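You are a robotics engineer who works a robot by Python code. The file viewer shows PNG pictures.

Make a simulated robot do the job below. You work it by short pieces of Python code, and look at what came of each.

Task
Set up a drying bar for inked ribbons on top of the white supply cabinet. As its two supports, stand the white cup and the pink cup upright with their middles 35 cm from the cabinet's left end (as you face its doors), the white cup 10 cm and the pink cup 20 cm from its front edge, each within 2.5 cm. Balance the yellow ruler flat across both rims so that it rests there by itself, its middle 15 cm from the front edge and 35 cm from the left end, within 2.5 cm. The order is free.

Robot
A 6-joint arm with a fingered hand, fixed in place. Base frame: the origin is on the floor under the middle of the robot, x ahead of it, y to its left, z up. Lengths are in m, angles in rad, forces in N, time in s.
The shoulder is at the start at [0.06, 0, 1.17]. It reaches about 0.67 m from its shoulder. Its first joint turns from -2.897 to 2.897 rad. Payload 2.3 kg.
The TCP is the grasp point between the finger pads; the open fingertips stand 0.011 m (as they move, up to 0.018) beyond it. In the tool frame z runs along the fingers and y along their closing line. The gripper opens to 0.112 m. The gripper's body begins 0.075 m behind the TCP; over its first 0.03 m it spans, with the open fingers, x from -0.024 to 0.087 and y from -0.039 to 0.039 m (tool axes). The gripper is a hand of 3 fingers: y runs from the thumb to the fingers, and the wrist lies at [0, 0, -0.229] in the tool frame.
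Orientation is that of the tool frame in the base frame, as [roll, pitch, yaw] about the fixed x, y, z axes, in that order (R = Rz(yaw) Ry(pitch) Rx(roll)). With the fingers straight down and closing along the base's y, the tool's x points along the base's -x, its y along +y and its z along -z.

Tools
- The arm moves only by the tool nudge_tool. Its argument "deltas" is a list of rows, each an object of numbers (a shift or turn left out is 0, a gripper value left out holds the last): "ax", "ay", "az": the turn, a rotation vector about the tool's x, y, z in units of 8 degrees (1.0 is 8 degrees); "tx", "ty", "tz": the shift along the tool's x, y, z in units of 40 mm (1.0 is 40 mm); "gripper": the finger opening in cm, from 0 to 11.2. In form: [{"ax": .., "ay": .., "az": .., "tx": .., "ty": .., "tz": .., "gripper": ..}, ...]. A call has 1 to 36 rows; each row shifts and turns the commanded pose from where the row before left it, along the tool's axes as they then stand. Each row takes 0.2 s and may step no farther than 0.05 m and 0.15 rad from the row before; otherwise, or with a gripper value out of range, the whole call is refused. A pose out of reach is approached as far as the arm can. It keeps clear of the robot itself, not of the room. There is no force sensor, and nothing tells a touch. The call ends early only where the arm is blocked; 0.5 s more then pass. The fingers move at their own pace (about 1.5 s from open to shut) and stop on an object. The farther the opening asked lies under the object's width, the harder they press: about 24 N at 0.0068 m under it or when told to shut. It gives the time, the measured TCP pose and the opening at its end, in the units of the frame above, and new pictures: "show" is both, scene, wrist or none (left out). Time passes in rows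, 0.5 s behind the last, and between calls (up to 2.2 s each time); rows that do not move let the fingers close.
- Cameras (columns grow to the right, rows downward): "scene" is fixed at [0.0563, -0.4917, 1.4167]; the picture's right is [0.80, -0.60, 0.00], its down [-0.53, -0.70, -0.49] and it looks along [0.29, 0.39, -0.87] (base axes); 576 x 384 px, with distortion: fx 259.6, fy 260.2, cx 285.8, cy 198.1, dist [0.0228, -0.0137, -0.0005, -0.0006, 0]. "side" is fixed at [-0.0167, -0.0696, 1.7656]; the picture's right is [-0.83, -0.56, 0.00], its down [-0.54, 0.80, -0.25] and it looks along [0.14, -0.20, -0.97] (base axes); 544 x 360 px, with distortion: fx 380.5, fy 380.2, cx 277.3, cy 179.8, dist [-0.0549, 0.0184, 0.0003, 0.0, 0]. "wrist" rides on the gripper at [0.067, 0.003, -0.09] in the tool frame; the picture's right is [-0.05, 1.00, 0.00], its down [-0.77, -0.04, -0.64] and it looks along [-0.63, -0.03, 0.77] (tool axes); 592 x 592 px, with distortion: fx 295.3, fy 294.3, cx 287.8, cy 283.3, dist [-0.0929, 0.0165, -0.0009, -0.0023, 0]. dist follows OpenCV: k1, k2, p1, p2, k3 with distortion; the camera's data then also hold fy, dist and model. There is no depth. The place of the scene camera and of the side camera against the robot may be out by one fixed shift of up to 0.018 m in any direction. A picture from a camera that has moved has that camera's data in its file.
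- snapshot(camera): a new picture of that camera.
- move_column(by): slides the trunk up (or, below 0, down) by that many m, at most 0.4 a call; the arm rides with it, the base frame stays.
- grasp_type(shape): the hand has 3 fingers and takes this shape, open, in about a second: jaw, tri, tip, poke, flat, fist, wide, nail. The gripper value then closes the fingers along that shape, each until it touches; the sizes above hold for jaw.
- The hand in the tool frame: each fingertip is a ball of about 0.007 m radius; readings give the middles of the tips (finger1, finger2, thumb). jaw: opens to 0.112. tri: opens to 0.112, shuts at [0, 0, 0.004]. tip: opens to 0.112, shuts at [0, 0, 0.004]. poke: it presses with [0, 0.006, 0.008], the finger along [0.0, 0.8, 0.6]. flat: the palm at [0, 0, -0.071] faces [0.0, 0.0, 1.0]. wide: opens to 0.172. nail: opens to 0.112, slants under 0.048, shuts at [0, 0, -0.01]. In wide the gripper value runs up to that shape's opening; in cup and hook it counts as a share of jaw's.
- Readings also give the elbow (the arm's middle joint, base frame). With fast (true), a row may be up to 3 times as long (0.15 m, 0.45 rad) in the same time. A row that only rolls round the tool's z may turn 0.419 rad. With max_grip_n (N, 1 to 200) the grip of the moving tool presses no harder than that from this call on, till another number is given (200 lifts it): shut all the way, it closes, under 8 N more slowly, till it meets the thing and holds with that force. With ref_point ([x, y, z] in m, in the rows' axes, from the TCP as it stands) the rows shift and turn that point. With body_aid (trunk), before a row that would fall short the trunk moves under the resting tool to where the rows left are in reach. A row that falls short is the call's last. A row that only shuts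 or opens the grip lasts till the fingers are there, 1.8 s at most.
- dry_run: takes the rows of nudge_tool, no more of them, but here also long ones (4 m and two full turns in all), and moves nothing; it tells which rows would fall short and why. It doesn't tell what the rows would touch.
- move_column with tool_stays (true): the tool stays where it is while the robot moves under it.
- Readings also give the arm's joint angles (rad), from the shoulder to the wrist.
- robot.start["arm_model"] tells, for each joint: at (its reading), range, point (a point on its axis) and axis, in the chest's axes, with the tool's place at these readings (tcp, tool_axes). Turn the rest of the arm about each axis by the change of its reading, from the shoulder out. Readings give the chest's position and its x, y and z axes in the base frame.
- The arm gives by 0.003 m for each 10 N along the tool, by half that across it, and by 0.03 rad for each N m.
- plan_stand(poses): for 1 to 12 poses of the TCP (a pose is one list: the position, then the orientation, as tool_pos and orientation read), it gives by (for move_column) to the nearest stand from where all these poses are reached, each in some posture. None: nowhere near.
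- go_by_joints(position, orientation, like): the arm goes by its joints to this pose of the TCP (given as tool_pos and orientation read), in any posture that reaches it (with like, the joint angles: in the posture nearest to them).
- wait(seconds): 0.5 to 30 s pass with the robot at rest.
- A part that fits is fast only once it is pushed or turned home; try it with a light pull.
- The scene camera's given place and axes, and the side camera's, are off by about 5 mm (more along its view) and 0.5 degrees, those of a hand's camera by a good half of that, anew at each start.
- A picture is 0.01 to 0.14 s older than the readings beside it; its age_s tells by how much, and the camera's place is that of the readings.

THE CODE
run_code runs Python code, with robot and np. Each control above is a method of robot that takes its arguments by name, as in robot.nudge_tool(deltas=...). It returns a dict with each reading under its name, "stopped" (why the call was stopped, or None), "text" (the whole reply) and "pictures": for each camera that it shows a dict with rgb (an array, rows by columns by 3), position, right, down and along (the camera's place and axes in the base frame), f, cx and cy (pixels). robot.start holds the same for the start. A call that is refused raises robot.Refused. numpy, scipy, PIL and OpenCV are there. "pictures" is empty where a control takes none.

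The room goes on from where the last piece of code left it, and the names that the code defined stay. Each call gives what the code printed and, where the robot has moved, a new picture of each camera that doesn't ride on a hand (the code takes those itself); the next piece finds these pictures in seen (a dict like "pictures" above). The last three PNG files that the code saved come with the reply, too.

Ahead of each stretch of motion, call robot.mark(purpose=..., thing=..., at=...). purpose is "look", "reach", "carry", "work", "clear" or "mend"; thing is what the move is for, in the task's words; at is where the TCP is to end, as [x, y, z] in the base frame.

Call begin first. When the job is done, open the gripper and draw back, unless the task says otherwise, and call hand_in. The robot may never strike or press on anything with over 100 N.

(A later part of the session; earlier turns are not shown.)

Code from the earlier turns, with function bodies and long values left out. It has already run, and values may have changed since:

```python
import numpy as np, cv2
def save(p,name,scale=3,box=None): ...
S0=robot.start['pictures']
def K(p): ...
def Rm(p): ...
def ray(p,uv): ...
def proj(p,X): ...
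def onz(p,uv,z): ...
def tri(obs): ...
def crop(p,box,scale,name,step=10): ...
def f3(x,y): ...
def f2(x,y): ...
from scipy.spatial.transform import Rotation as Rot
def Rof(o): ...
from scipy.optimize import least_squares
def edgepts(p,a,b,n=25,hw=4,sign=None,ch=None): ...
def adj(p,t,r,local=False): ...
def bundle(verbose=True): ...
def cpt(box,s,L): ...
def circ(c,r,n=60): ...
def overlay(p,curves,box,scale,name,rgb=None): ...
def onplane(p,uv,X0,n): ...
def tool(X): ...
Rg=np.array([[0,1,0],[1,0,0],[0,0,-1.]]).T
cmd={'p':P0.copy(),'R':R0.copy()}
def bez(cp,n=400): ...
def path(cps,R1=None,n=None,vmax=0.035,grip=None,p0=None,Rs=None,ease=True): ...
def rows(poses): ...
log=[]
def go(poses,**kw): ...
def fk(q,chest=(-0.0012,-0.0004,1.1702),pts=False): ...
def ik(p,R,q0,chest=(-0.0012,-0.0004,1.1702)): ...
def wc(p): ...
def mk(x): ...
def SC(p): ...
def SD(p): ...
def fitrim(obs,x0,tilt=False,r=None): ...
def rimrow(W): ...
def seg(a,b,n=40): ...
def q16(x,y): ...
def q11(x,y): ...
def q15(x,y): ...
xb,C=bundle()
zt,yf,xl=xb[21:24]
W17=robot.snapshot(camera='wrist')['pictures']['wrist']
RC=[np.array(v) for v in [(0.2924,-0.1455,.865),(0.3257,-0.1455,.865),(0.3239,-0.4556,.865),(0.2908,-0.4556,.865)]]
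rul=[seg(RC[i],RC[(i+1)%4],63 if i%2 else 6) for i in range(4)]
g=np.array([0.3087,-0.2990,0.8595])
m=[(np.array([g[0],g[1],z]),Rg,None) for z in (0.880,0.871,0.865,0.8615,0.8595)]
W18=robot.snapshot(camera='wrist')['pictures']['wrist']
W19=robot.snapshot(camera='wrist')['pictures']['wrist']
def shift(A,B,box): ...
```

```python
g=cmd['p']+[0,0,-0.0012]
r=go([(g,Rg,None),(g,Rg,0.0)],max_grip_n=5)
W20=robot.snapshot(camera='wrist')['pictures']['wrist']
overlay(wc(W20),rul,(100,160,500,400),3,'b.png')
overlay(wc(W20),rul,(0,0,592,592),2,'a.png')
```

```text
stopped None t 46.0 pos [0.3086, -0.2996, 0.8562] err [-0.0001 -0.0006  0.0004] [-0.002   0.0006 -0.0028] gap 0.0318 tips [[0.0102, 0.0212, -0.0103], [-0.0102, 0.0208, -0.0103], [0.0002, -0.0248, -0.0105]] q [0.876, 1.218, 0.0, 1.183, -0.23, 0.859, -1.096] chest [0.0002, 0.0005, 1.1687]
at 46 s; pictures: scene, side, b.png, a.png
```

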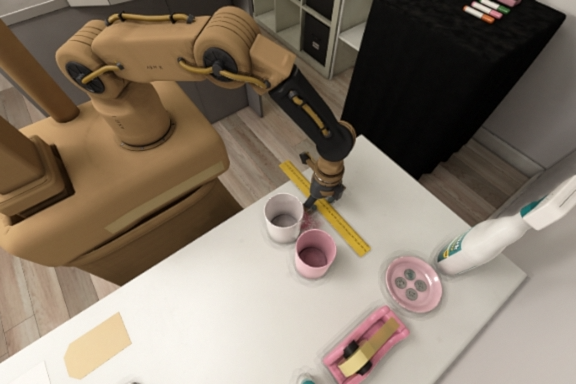

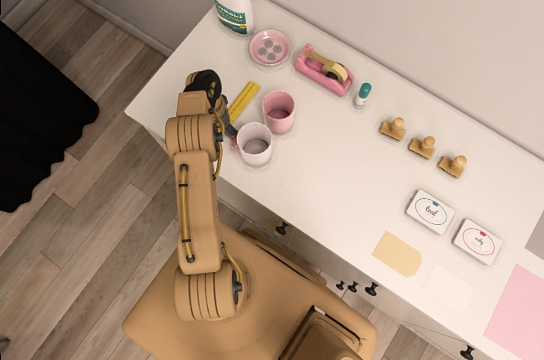

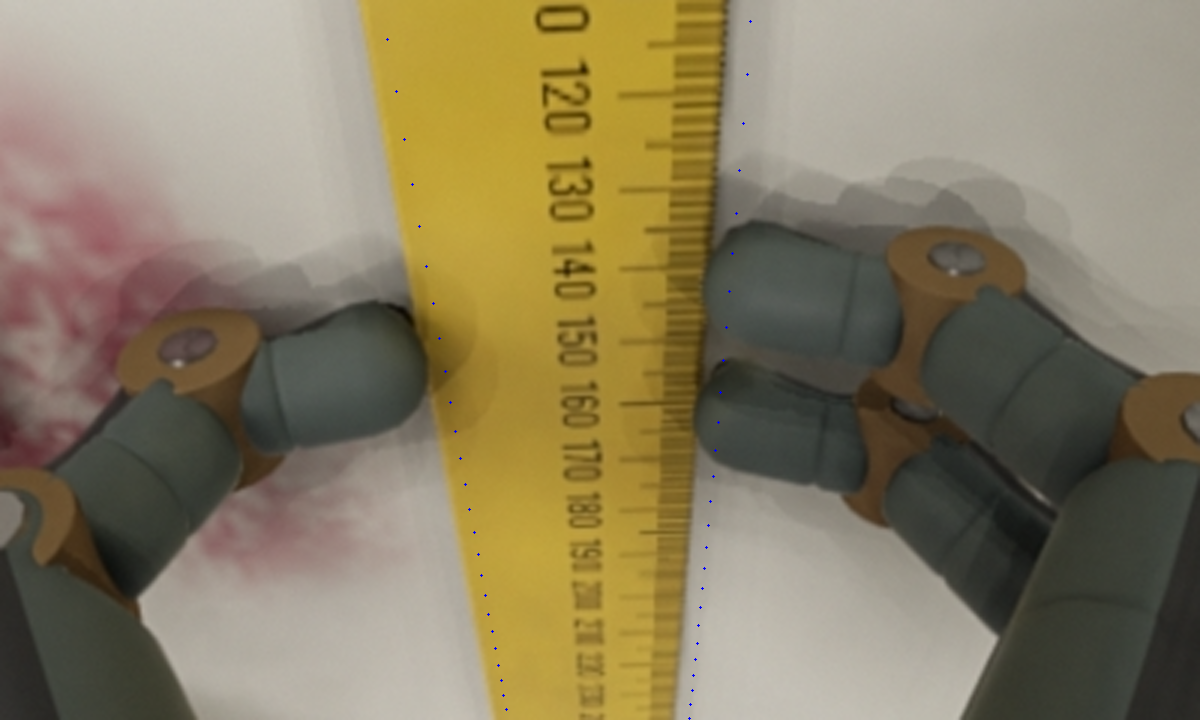

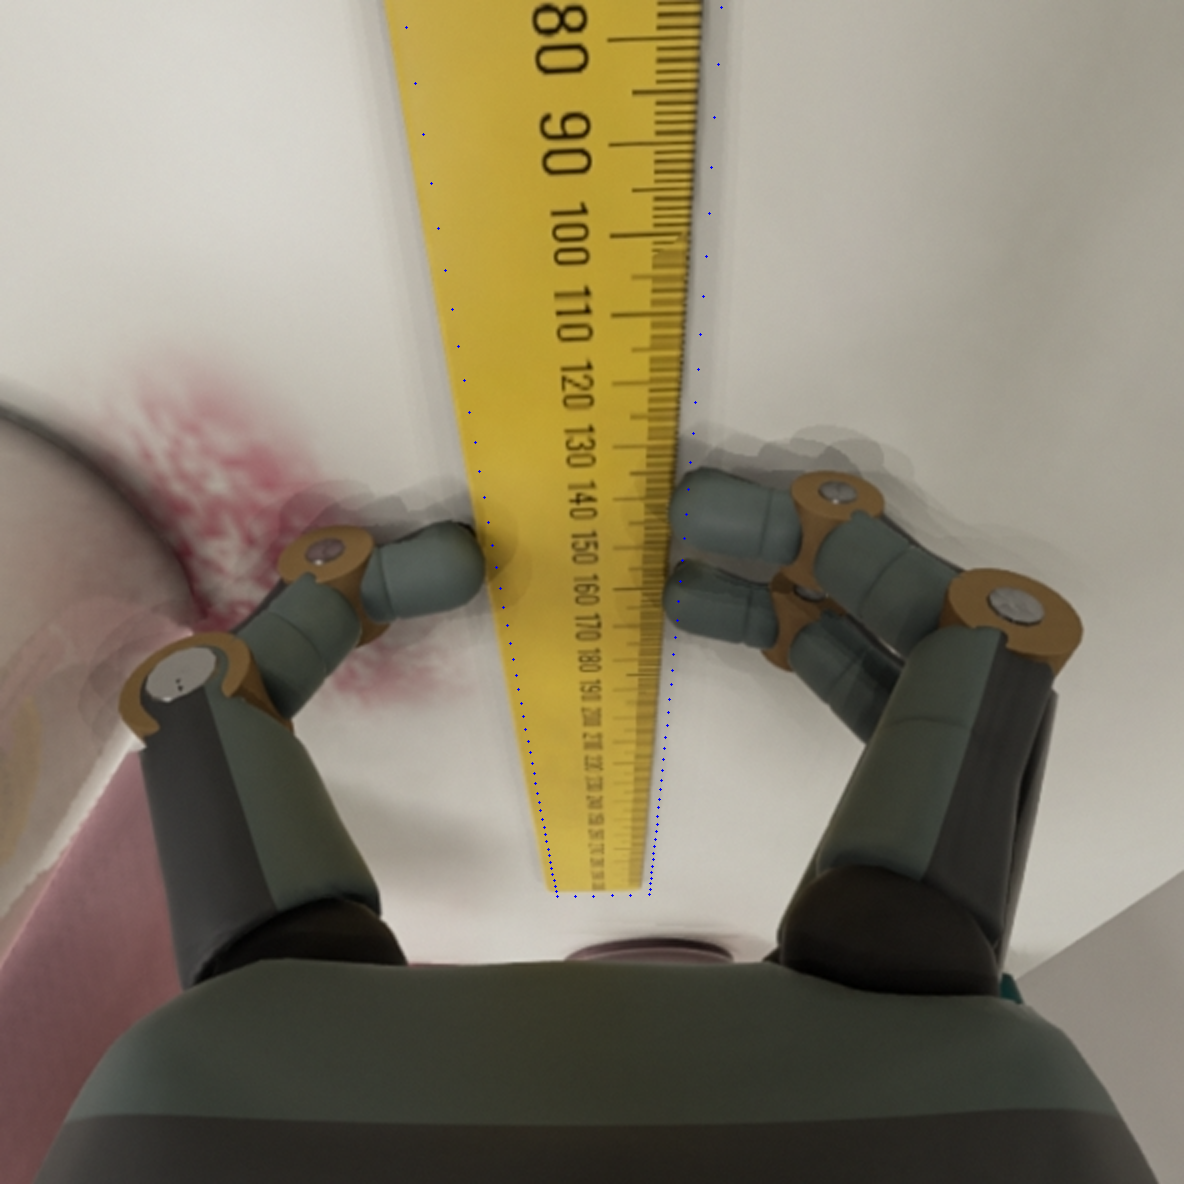

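```python
robot.mark(purpose='carry',thing='yellow ruler',at=[0.197,-0.348,0.957])
p=cmd['p'].copy()
r=go([(p+[0,0,z],Rg,None) for z in (0.006,0.014,0.022)])
W21=robot.snapshot(camera='wrist')['pictures']['wrist']
save(W21,'a.png',2)
for n,bx in {'thumb cap':(147,266,177,288),'f1 cap':(404,236,434,258),'ruler 80':(260,0,320,60),'ruler150':(280,230,325,300),'far end':(278,400,320,440)}.items():
    try: print(n,shift(W20,W21,bx))
    except Exception as e: print(n,'?')
```

```text
stopped None t 47.0 pos [0.3077, -0.3018, 0.8776] err [-0.001  -0.0028 -0.0002] [-0.005   0.0016 -0.0018] gap 0.0274 tips [[0.0103, 0.0197, -0.0099], [-0.0097, 0.019, -0.0103], [0.0008, -0.0229, -0.0107]] q [0.878, 1.148, 0.0, 1.222, -0.243, 0.897, -1.108] chest [0.0005, 0.0001, 1.1687]
thumb cap [2.18 1.84]
f1 cap [-4.06 -0.58]
ruler 80 [-2.11  0.36]
ruler150 [-1.65 -3.56]
far end [-0.7  -3.21]
at 47 s; pictures: scene, side, a.png
```

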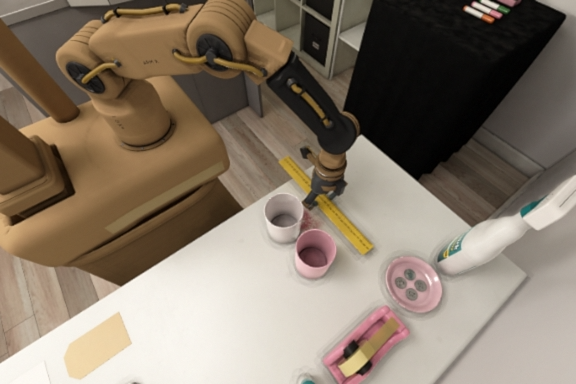

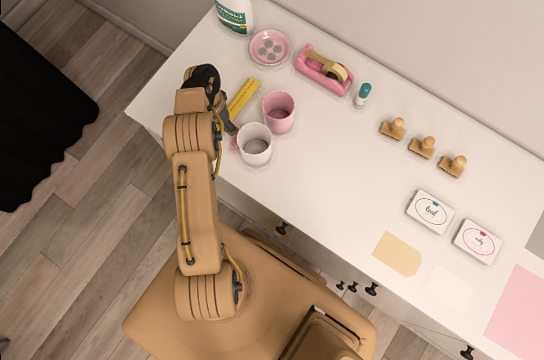

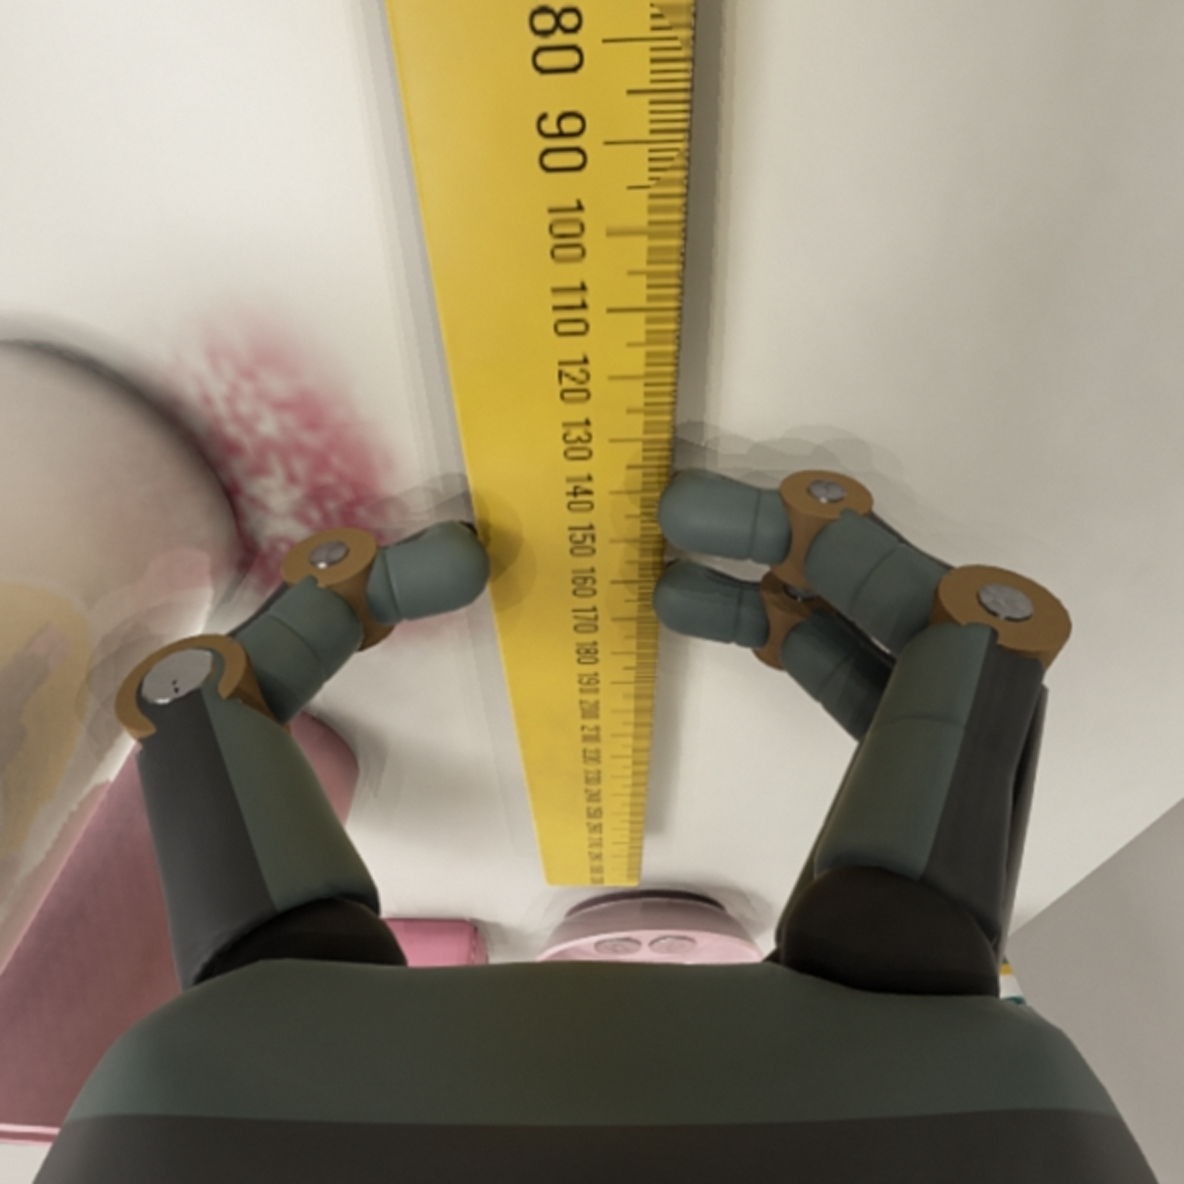

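```python
import time
W22=robot.snapshot(camera='wrist'); print(W22['text'][:200]); W22=W22['pictures']['wrist']
for n,bx in {'thumb cap':(147,266,177,288),'f1 cap':(398,236,428,258),'ruler 80':(260,0,320,60),'ruler150':(280,230,325,300),'far end':(278,400,320,440)}.items():
    print(n,shift(W21,W22,bx))
def rulerpose(W,r):
    w=wc(W); Pn=np.array(r['tool_pos']);Rn=Rof(r['orientation'])
    g=W['rgb'].astype(float); yel=(g[...,0]+g[...,1])/2-g[...,2]
    Ls=[];Rs=[]
    for v in list(range(6,225,12))+list(range(335,436,10)):
        row=yel[v]; u=np.where(row[170:380]>45)[0]+170
        runs=np.split(u,np.where(np.diff(u)>3)[0]+1); run=[q for q in runs if len(q) and q[0]<295<q[-1]]
        if run: Ls.append((run[0][0]-.5,v));Rs.append((run[0][-1]+.5,v))
    col=yel[400:470,290:296].mean(1); vend=400+np.where(col>45)[0][-1]+.5
    def res(x):
        R=Rot.from_euler('xz',x[3:5]).as_matrix(); o=[]
        for P,s in ((Ls,-1),(Rs,1)):
            o+=[(R.T@(onplane(w,uv,x[:3],R[:,2])-x[:3]))[0]-s*.0166 for uv in P]
        o.append((R.T@(onplane(w,(293,vend),x[:3],R[:,2])-x[:3]))[1]+.155)
        return np.array(o)
    s=least_squares(res,[Pn[0],Pn[1],Pn[2]+.008,0,0]); print('centre',s.x[:3].round(4),'pitch,yaw',s.x[3:].round(4),'from TCP',(s.x[:3]-Pn).round(4),np.abs(s.fun).max().round(4)); return s.x
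_=rulerpose(W19,log[-3]);_=rulerpose(W20,log[-2]);rp=rulerpose(W22,log[-1])
sc3=SC(seen['scene']); sd3=SD(seen['side'])
cv_=[circ([.194,-.398,.9618],.037),circ([.195,-.297,.9624],.0387)]
overlay(sc3,cv_,(250,170,350,290),8,'a.png'); overlay(sd3,cv_,(220,75,310,175),9,'b.png')
```

```text
taken
thumb cap [-0.03  0.  ]
f1 cap [-0.01  0.03]
ruler 80 [-0.01  0.  ]
ruler150 [0. 0.]
far end [-0.02 -0.01]
centre [ 0.3082 -0.2942  0.8651] pitch,yaw [-0.0064 -0.0064] from TCP [-0.0005  0.0054  0.0086] 0.0003
centre [ 0.306  -0.2959  0.8649] pitch,yaw [-0.002  -0.0166] from TCP [-0.0026  0.0037  0.0087] 0.0184
centre [ 0.3058 -0.2944  0.8845] pitch,yaw [-0.0071 -0.0149] from TCP [-0.0019  0.0074  0.0069] 0.016
at 47 s; pictures: a.png, b.png
```

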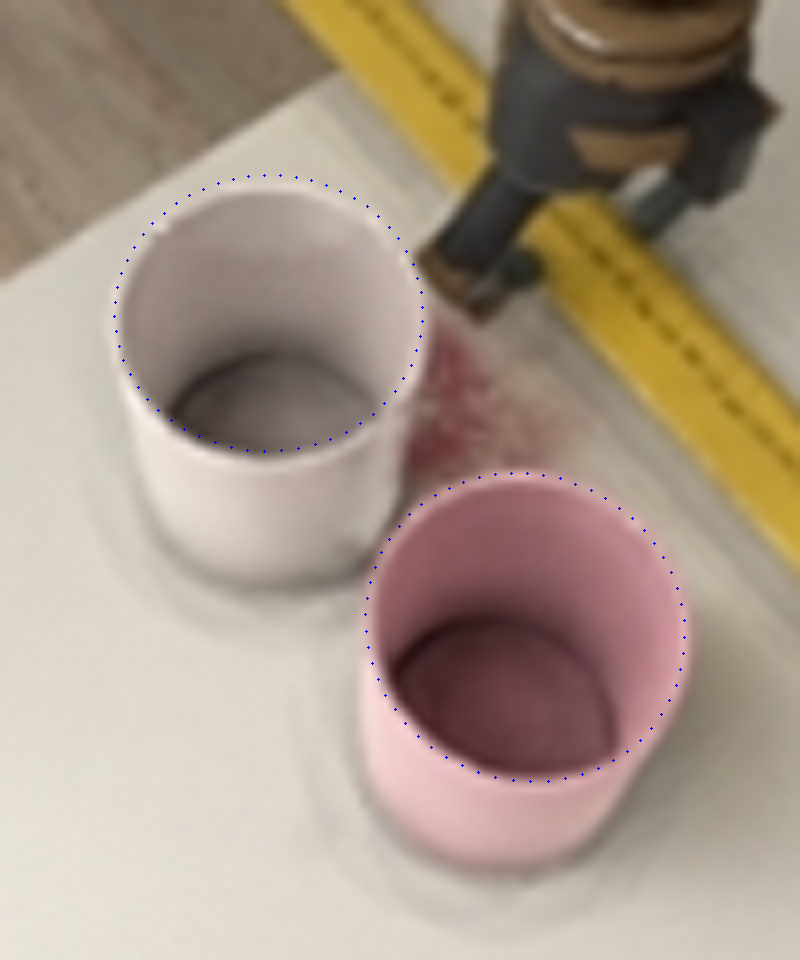

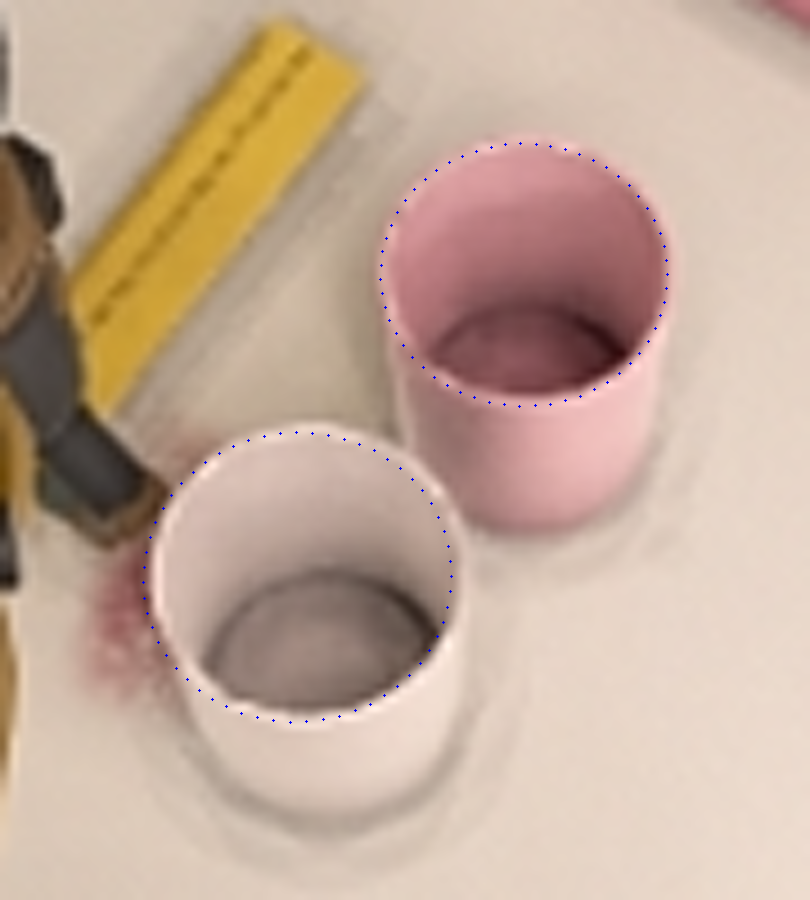

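```python
robot.mark(purpose='carry',thing='yellow ruler',at=[0.197,-0.349,0.957])
p=cmd['p'].copy(); t=np.array([0.1965,-0.3475,0.966])
m=path([(p[0],p[1],0.94),(p[0]+0.005,p[1],1.0),(0.25,-0.325,0.99),(t[0],t[1],0.99),t],vmax=0.015)
print(len(m),np.array([x[0] for x in m]).round(3))
assert all(x[0][2]>0.972 for x in m[:-3] if x[0][0]<0.28)
r=go(m)
W23=robot.snapshot(camera='wrist')['pictures']['wrist']
for n,bx in {'thumb cap':(147,266,177,288),'ruler 80':(260,0,320,60),'ruler150':(280,230,325,300),'far end':(278,400,320,440)}.items():
    try: print(n,shift(W22,W23,bx))
    except Exception: print(n,'?')
overlay(wc(W23),[circ([.194,-.3988,.9618],.037),circ([.1943,-.2992,.9624],.0387)],(0,0,592,592),2,'a.png')
```

```text
19 [[ 0.309 -0.299  0.88 ]
 [ 0.309 -0.299  0.885]
 [ 0.309 -0.299  0.894]
 [ 0.309 -0.299  0.906]
 [ 0.308 -0.3    0.919]
 [ 0.306 -0.301  0.933]
 [ 0.303 -0.302  0.947]
 [ 0.297 -0.305  0.959]
 [ 0.289 -0.308  0.97 ]
 [ 0.278 -0.313  0.978]
 [ 0.266 -0.318  0.983]
 [ 0.253 -0.324  0.985]
 [ 0.24  -0.329  0.986]
 [ 0.227 -0.335  0.985]
 [ 0.215 -0.34   0.983]
 [ 0.205 -0.344  0.979]
 [ 0.199 -0.347  0.973]
 [ 0.197 -0.347  0.968]
 [ 0.196 -0.348  0.966]]
stopped None t 51.3 pos [0.1958, -0.3483, 0.9661] err [-0.0007 -0.0008  0.0001] [-0.004   0.0016 -0.0018] gap 0.0261 tips [[0.0102, 0.02, -0.0098], [-0.0098, 0.0202, -0.0092], [0.0, -0.0214, -0.0104]] q [1.196, 0.833, 0.0, 1.407, -0.288, 1.052, -1.471] chest [0.0001, -0.0001, 1.1687]
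thumb cap [0.25 1.26]
ruler 80 [2.7  0.34]
ruler150 [ 1.63 -1.26]
far end [ 0.97 -1.01]
at 51 s; pictures: scene, side, a.png
```

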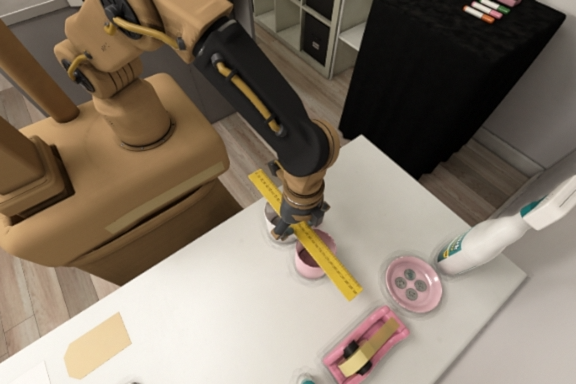

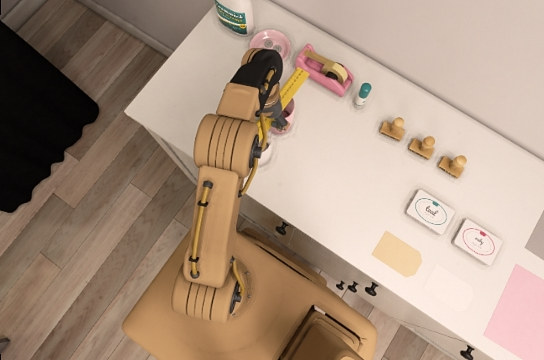

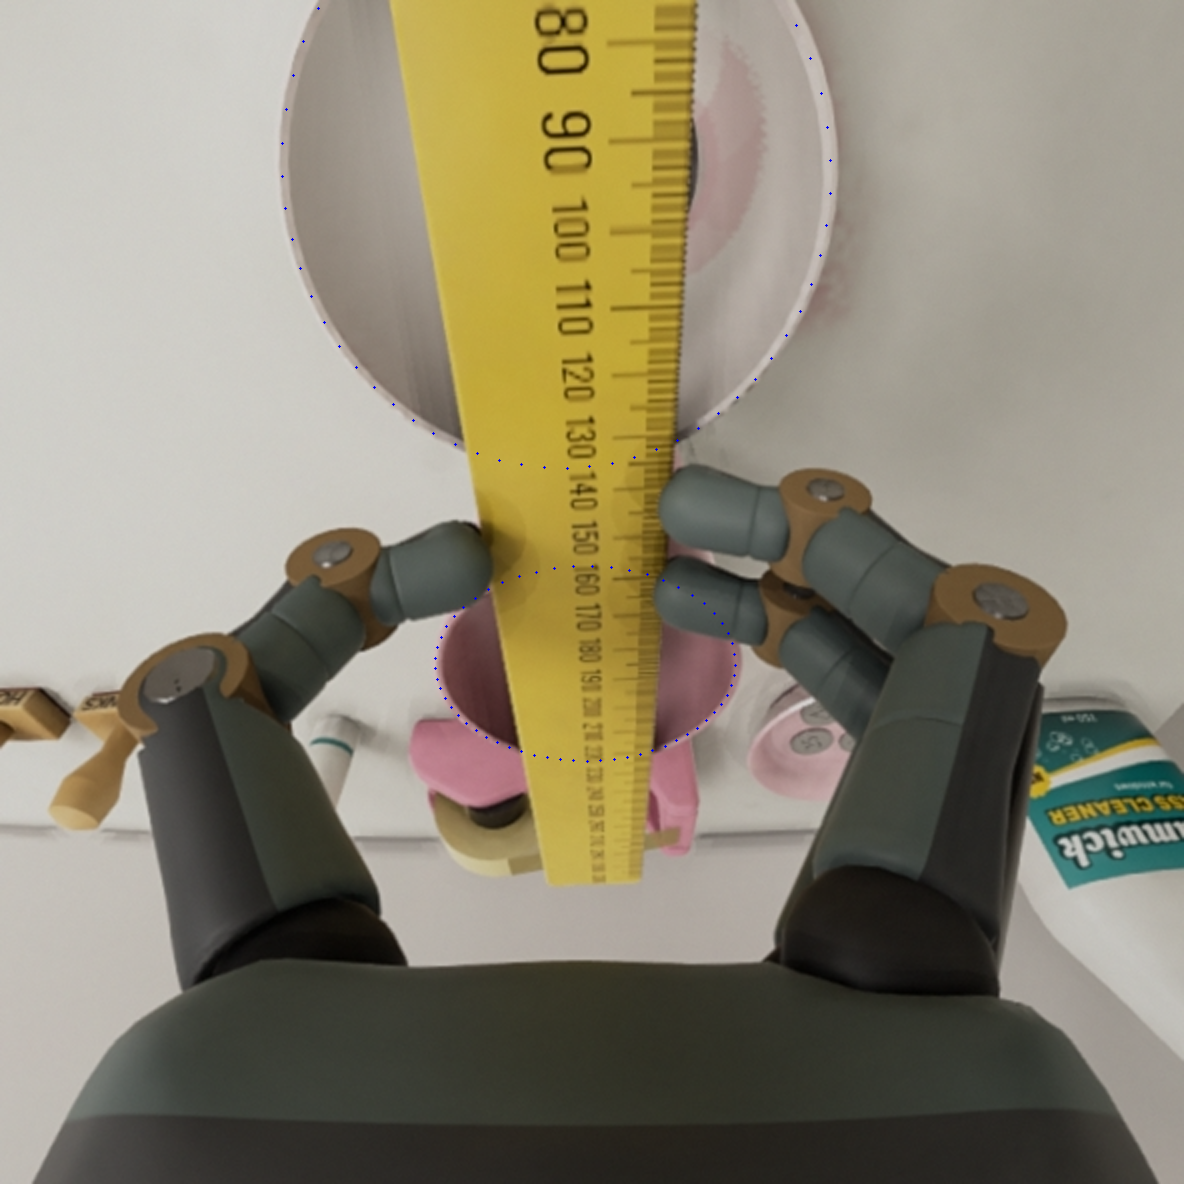

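```python
p=cmd['p'].copy()
r=go([(np.array([p[0],p[1],z]),Rg,None) for z in (0.962,0.959,0.9572)])
W24=robot.snapshot(camera='wrist')['pictures']['wrist']
for n,bx in {'thumb cap':(147,266,177,288),'ruler 80':(260,0,320,60),'ruler150':(280,230,325,300),'far end':(278,400,320,440)}.items():
    try: print(n,shift(W23,W24,bx))
    except Exception: print(n,'?')
overlay(wc(W24),[circ([.194,-.3988,.9618],.037),circ([.1943,-.2992,.9624],.0387)],(0,0,592,592),2,'a.png')
```

```text
stopped None t 52.0 pos [0.1956, -0.3487, 0.959] err [-0.0009 -0.0012  0.0018] [-0.005   0.0006 -0.0018] gap 0.0263 tips [[0.0102, 0.02, -0.0098], [-0.0098, 0.0202, -0.0092], [0.0008, -0.0233, -0.0109]] q [1.196, 0.853, 0.0, 1.403, -0.279, 1.03, -1.466] chest [-0.0008, 0.0008, 1.1707]
thumb cap [-0.58  0.21]
ruler 80 [-1.36 -0.59]
ruler150 [-0.58  1.07]
far end [-0.17  0.61]
at 52 s; pictures: scene, side, a.png
```

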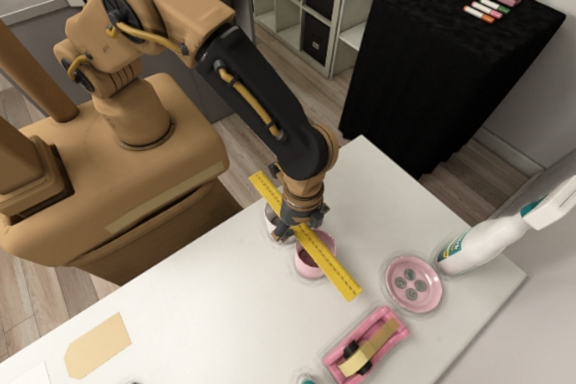

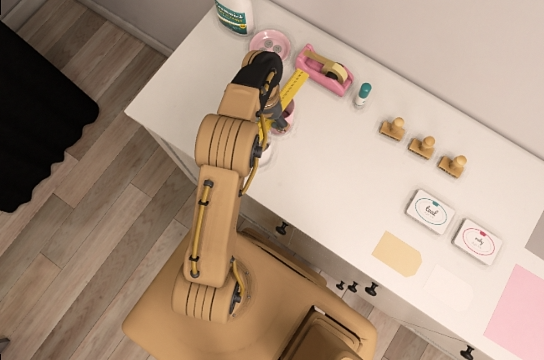

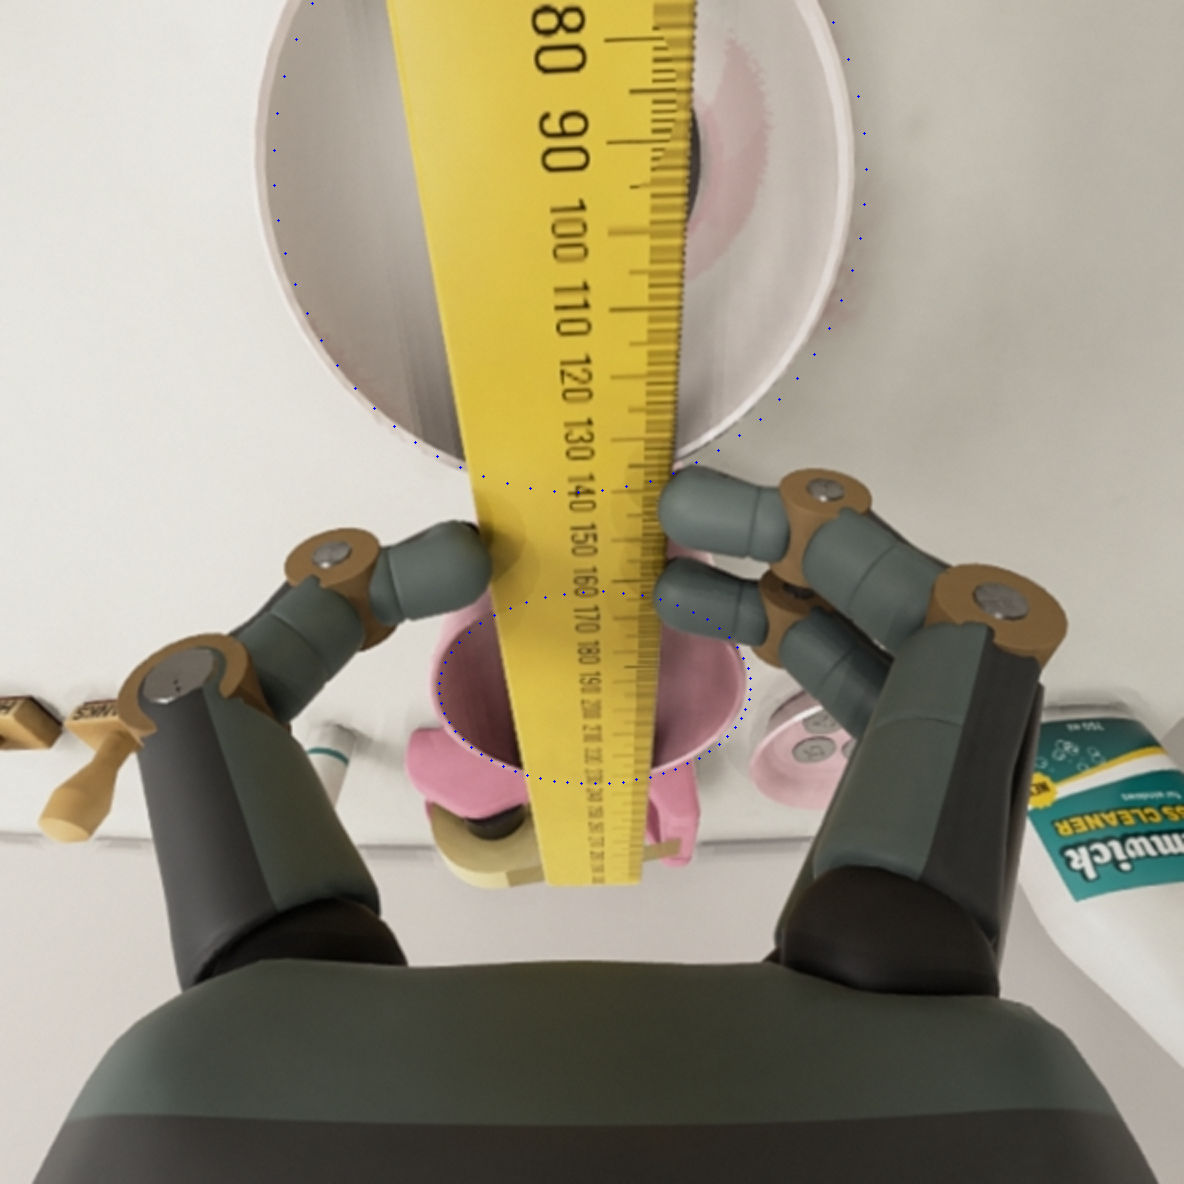

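```python
robot.mark(purpose='clear',thing='yellow ruler',at=[0.28,-0.2,1.09])
r=go([(cmd['p'].copy(),Rg,4.4)])
W25=robot.snapshot(camera='wrist')['pictures']['wrist']
save(W25,'a.png',2)
```

```text
stopped None t 53.4 pos [0.1966, -0.3491, 0.9565] err [ 0.0001 -0.0016 -0.0007] [-0.004   0.0016 -0.0018] gap 0.0425 tips [[0.0104, 0.03, -0.0091], [-0.0097, 0.0293, -0.0096], [0.0001, -0.0303, -0.0106]] q [1.196, 0.859, 0.0, 1.403, -0.279, 1.025, -1.464] chest [-0.0003, -0.0009, 1.1706]
at 53 s; pictures: scene, side, a.png
```

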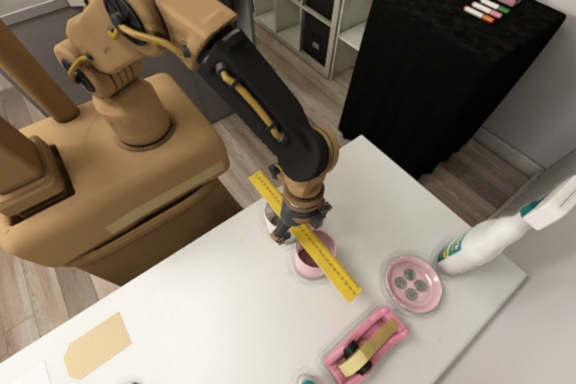

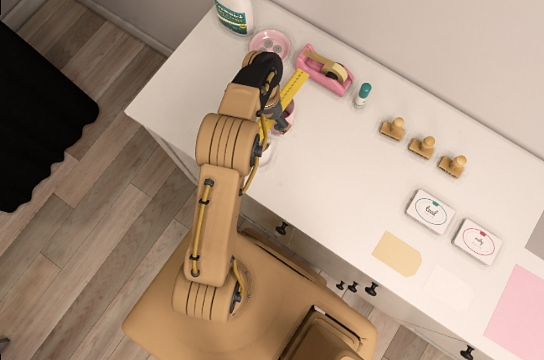

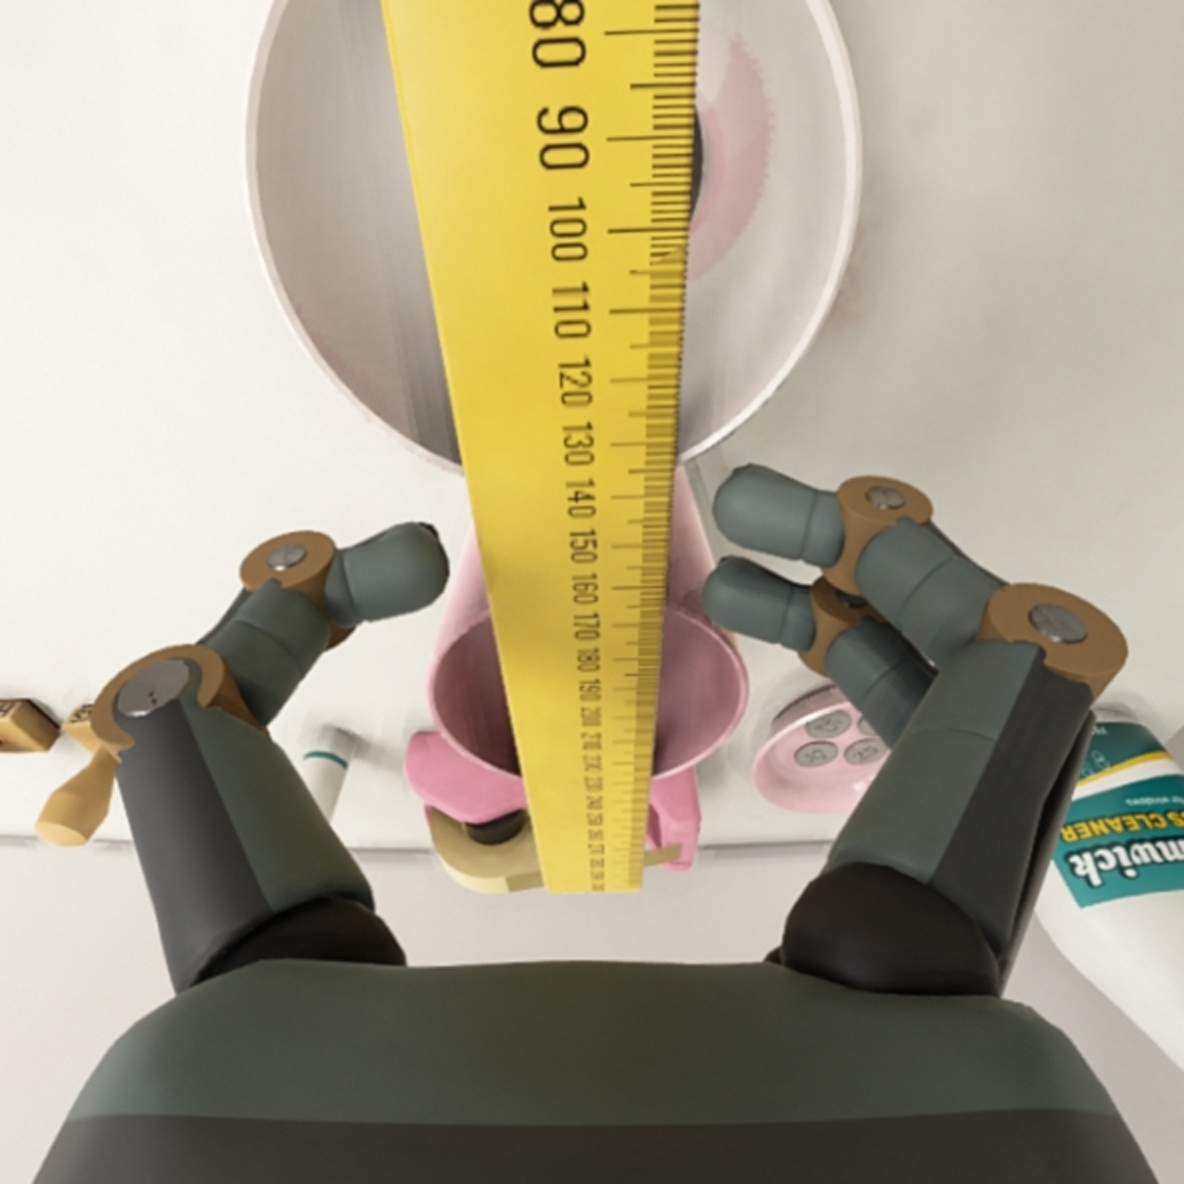

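```python
p=cmd['p'].copy()
m=[(p+[0,0,z],Rg,None) for z in (0.006,0.02,0.042)]
p1=m[-1][0]
B=path([p1+[0,0,0.06],(0.24,-0.28,1.09),(0.28,-0.20,1.09)],p0=p1,n=60,ease=False,grip=11.2)
u=np.cumsum([.85,1,1,1,1,1,.8,.5,.2]);u=u/u[-1]
m+=[B[int(round(x*60))-1] for x in u]
print(robot.dry_run(deltas=rows(m))['text'])
r=go(m,max_grip_n=200)
W26=robot.snapshot(camera='wrist')['pictures']['wrist']
sc4=SC(robot.snapshot(camera='scene')['pictures']['scene']); sd4=SD(robot.snapshot(camera='side')['pictures']['side'])
crop(sc4,(235,155,375,315),7,'a.png'); crop(sd4,(195,55,325,195),8,'b.png'); save(W26,'c.png',2)
```

```text
every row is in reach
fingertips at the last pose, as now bent (base frame): [[0.31, -0.191, 1.098], [0.31, -0.211, 1.098], [0.251, -0.201, 1.101]]
stopped None t 56.9 pos [0.2805, -0.2006, 1.0883] err [ 0.0005 -0.0006 -0.0017] [-0.004   0.0016 -0.0018] gap 0.1121 tips [[0.0108, 0.063, 0.0047], [-0.0099, 0.0629, 0.0054], [0.0006, -0.0633, 0.0031]] q [0.735, 0.295, 0.0, 1.719, -0.379, 1.33, -1.105] chest [-0.0001, 0.0012, 1.17]
at 57 s; pictures: scene, side, a.png, b.png, c.png
```

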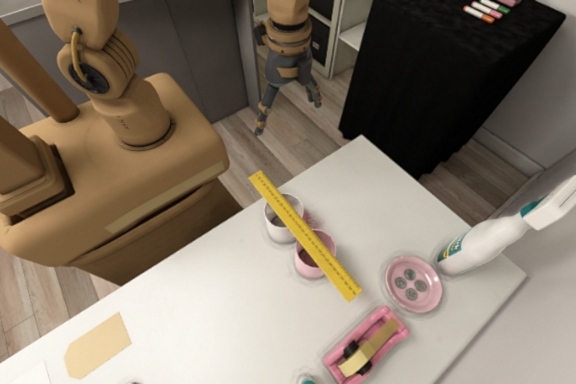

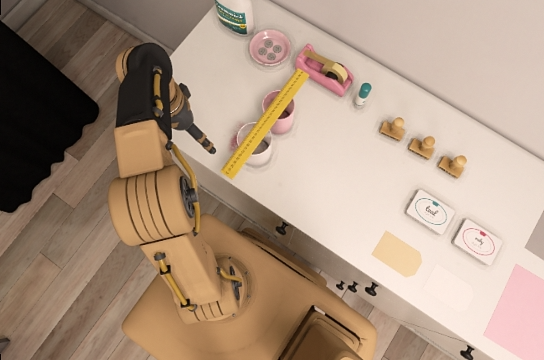

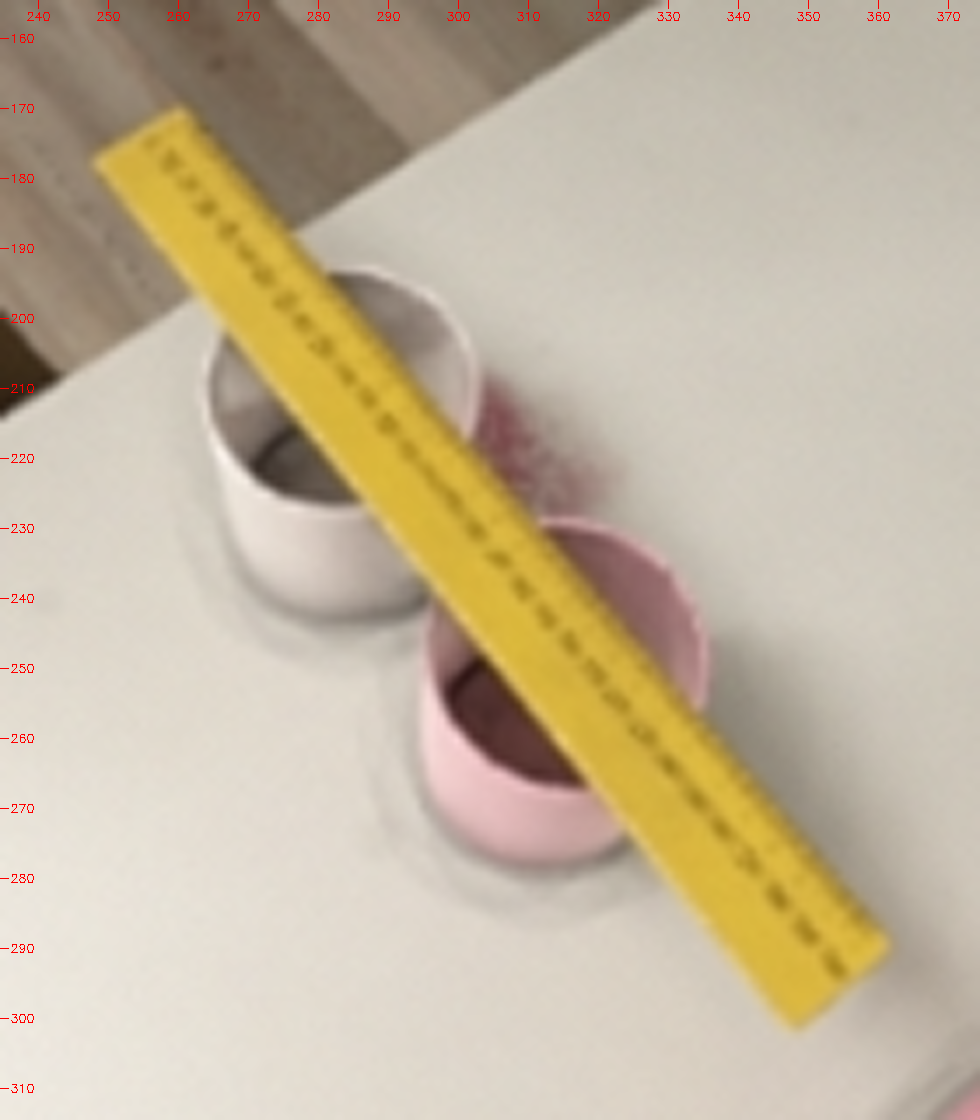

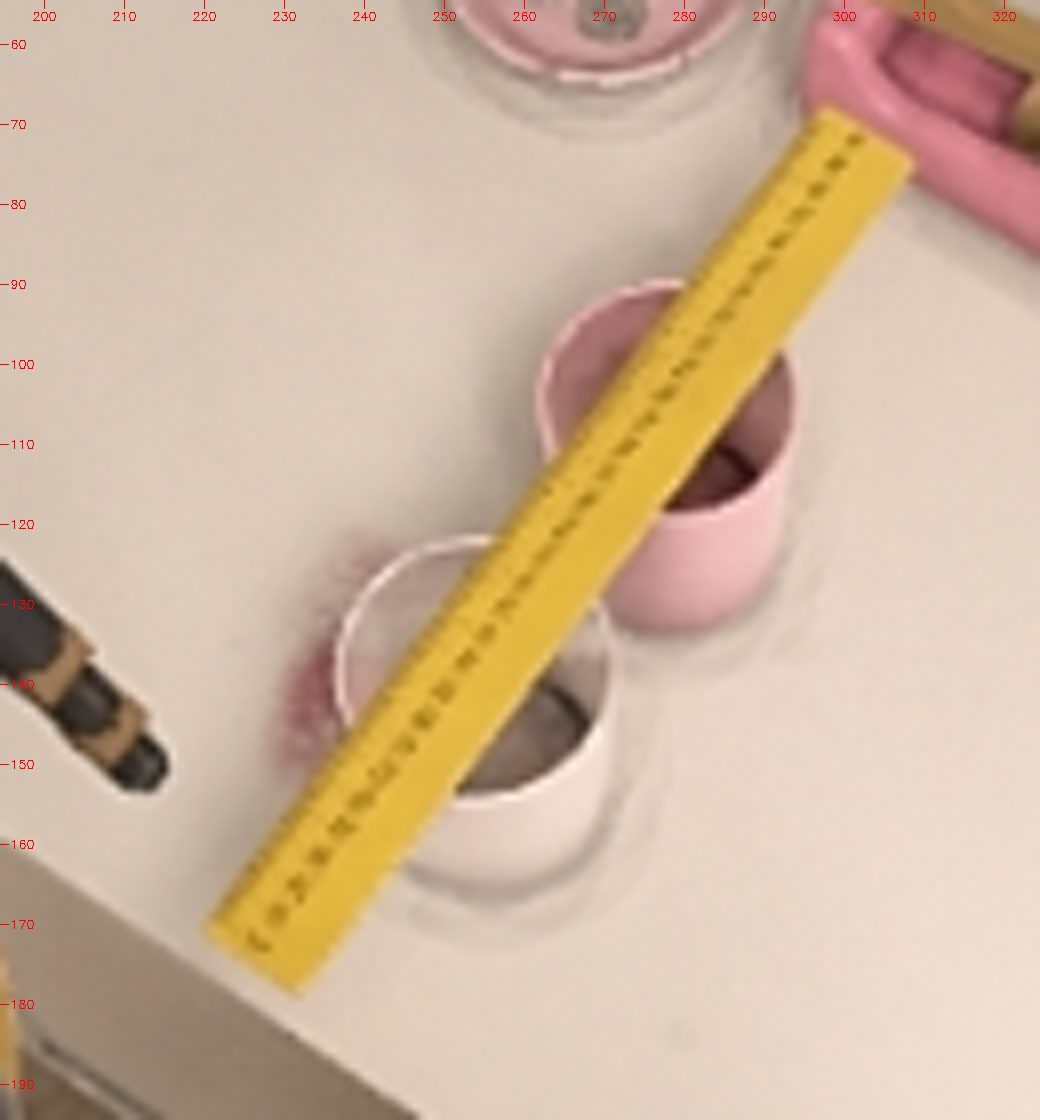

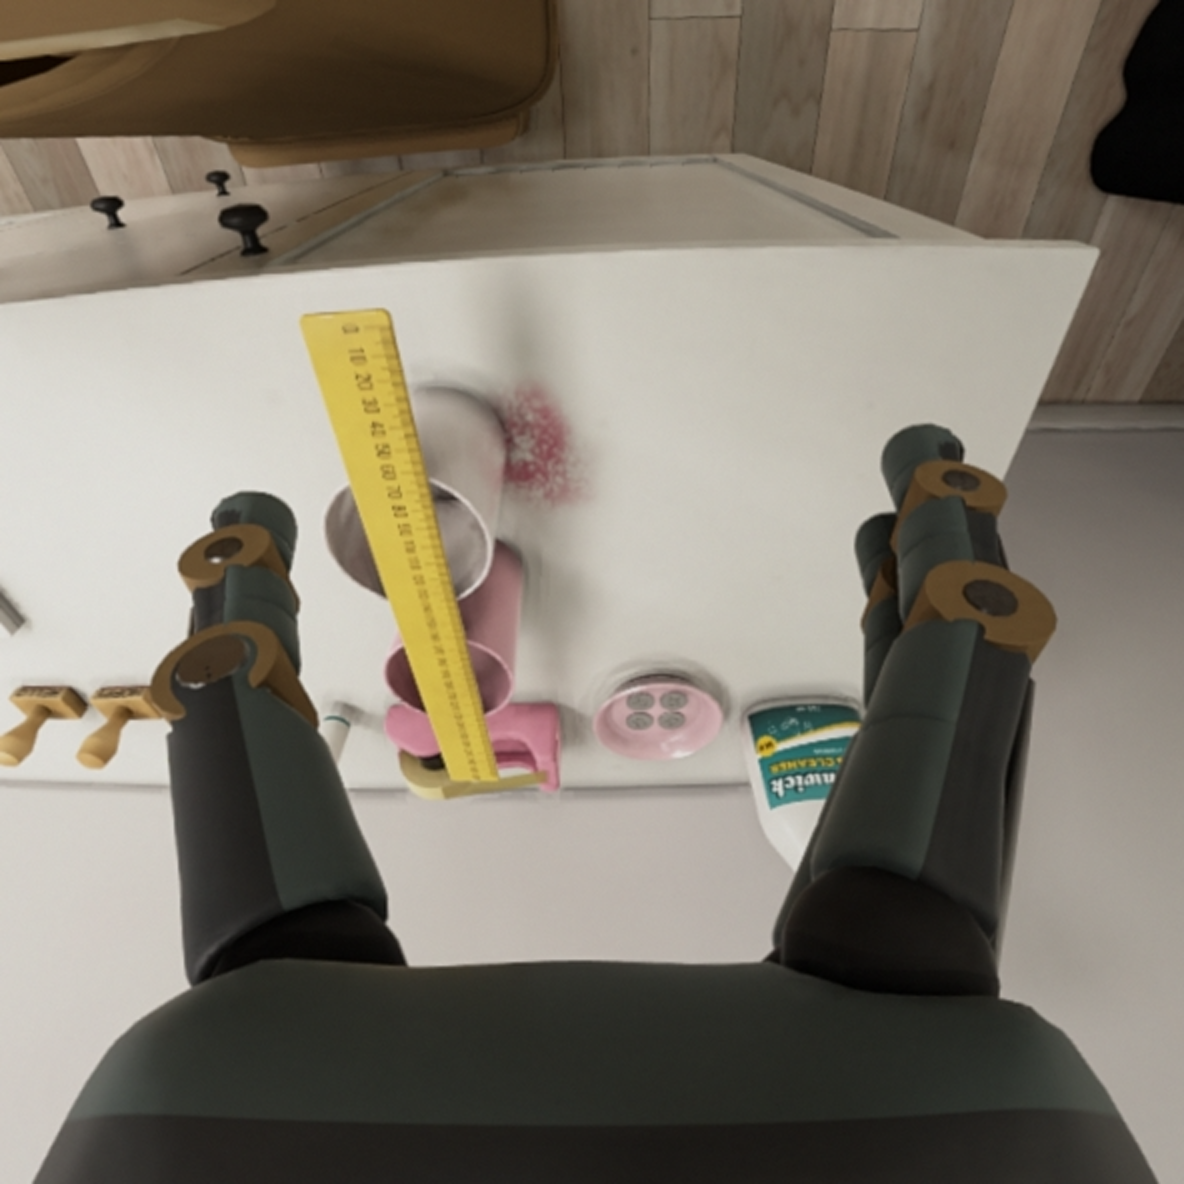

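```python
w26=wc(W26)
A=cpt((235,155),7,[(90,160),(184,104),(893,941),(797,1033)]);Bq=cpt((195,55),8,[(299,1000),(203,931),(826,102),(917,162)]);Cq=[f2(*u) for u in [(300,314),(389,307),(499,780),(452,782)]]
Xs=np.array([tri([(sc4,a_),(sd4,b_),(w26,c_)])[0] for a_,b_,c_ in zip(A,Bq,Cq)]); print(Xs.round(4))
cor=onz(w26,f2(1099,248),zt); print('corner',cor.round(4))
th=xb[24]; ex=np.array([np.cos(th),np.sin(th)]);ey=np.array([-ex[1],ex[0]])
def rel(p): d=np.array(p[:2])-[xl,yf]; return 'from left %.1f cm, from front %.1f cm'%(-100*d@ex,-100*d@ey)
print('ruler',rel(Xs.mean(0)))
wo=[(sc4,cpt((235,155),7,[(370,269),(440,300),(477,370),(340,510),(255,485),(210,420),(212,365)])),(sd4,cpt((195,55),8,[(470,540),(385,570),(340,660),(480,797),(570,765),(610,680)])),(w26,[f2(*u) for u in [(326,520),(350,572),(445,487),(490,545),(470,592)]])]
po=[(sc4,cpt((235,155),7,[(570,521),(660,560),(708,650),(560,788),(470,750),(427,660)])),(sd4,cpt((195,55),8,[(665,285),(580,315),(541,400),(690,513),(765,480),(797,400)])),(w26,[f2(*u) for u in [(386,672),(410,706),(490,653),(512,682)]])]
for n,o in (('white',wo),('pink',po)): print(n,rel(fitrim(o,[.195,-.35,.96,.038])))
im=np.vstack([np.hstack([S0['side']['rgb'],sd4['rgb']]),np.hstack([S0['scene']['rgb'][:,32:],sc4['rgb'][:,32:]])]); save(im,'a.png',1.5)
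```

```text
[[ 0.1782 -0.1922  0.9625]
 [ 0.2119 -0.1928  0.9635]
 [ 0.2085 -0.5035  0.9657]
 [ 0.1755 -0.5037  0.9656]]
corner [ 0.5457 -0.1997  0.8619]
ruler from left 35.2 cm, from front 15.0 cm
[ 0.1941 -0.2997  0.9607  0.0389] res 0.0018
white from left 35.2 cm, from front 10.1 cm
[ 0.194  -0.3991  0.9623  0.0368] res 0.0008
pink from left 35.2 cm, from front 20.1 cm
at 57 s; pictures: a.png
```

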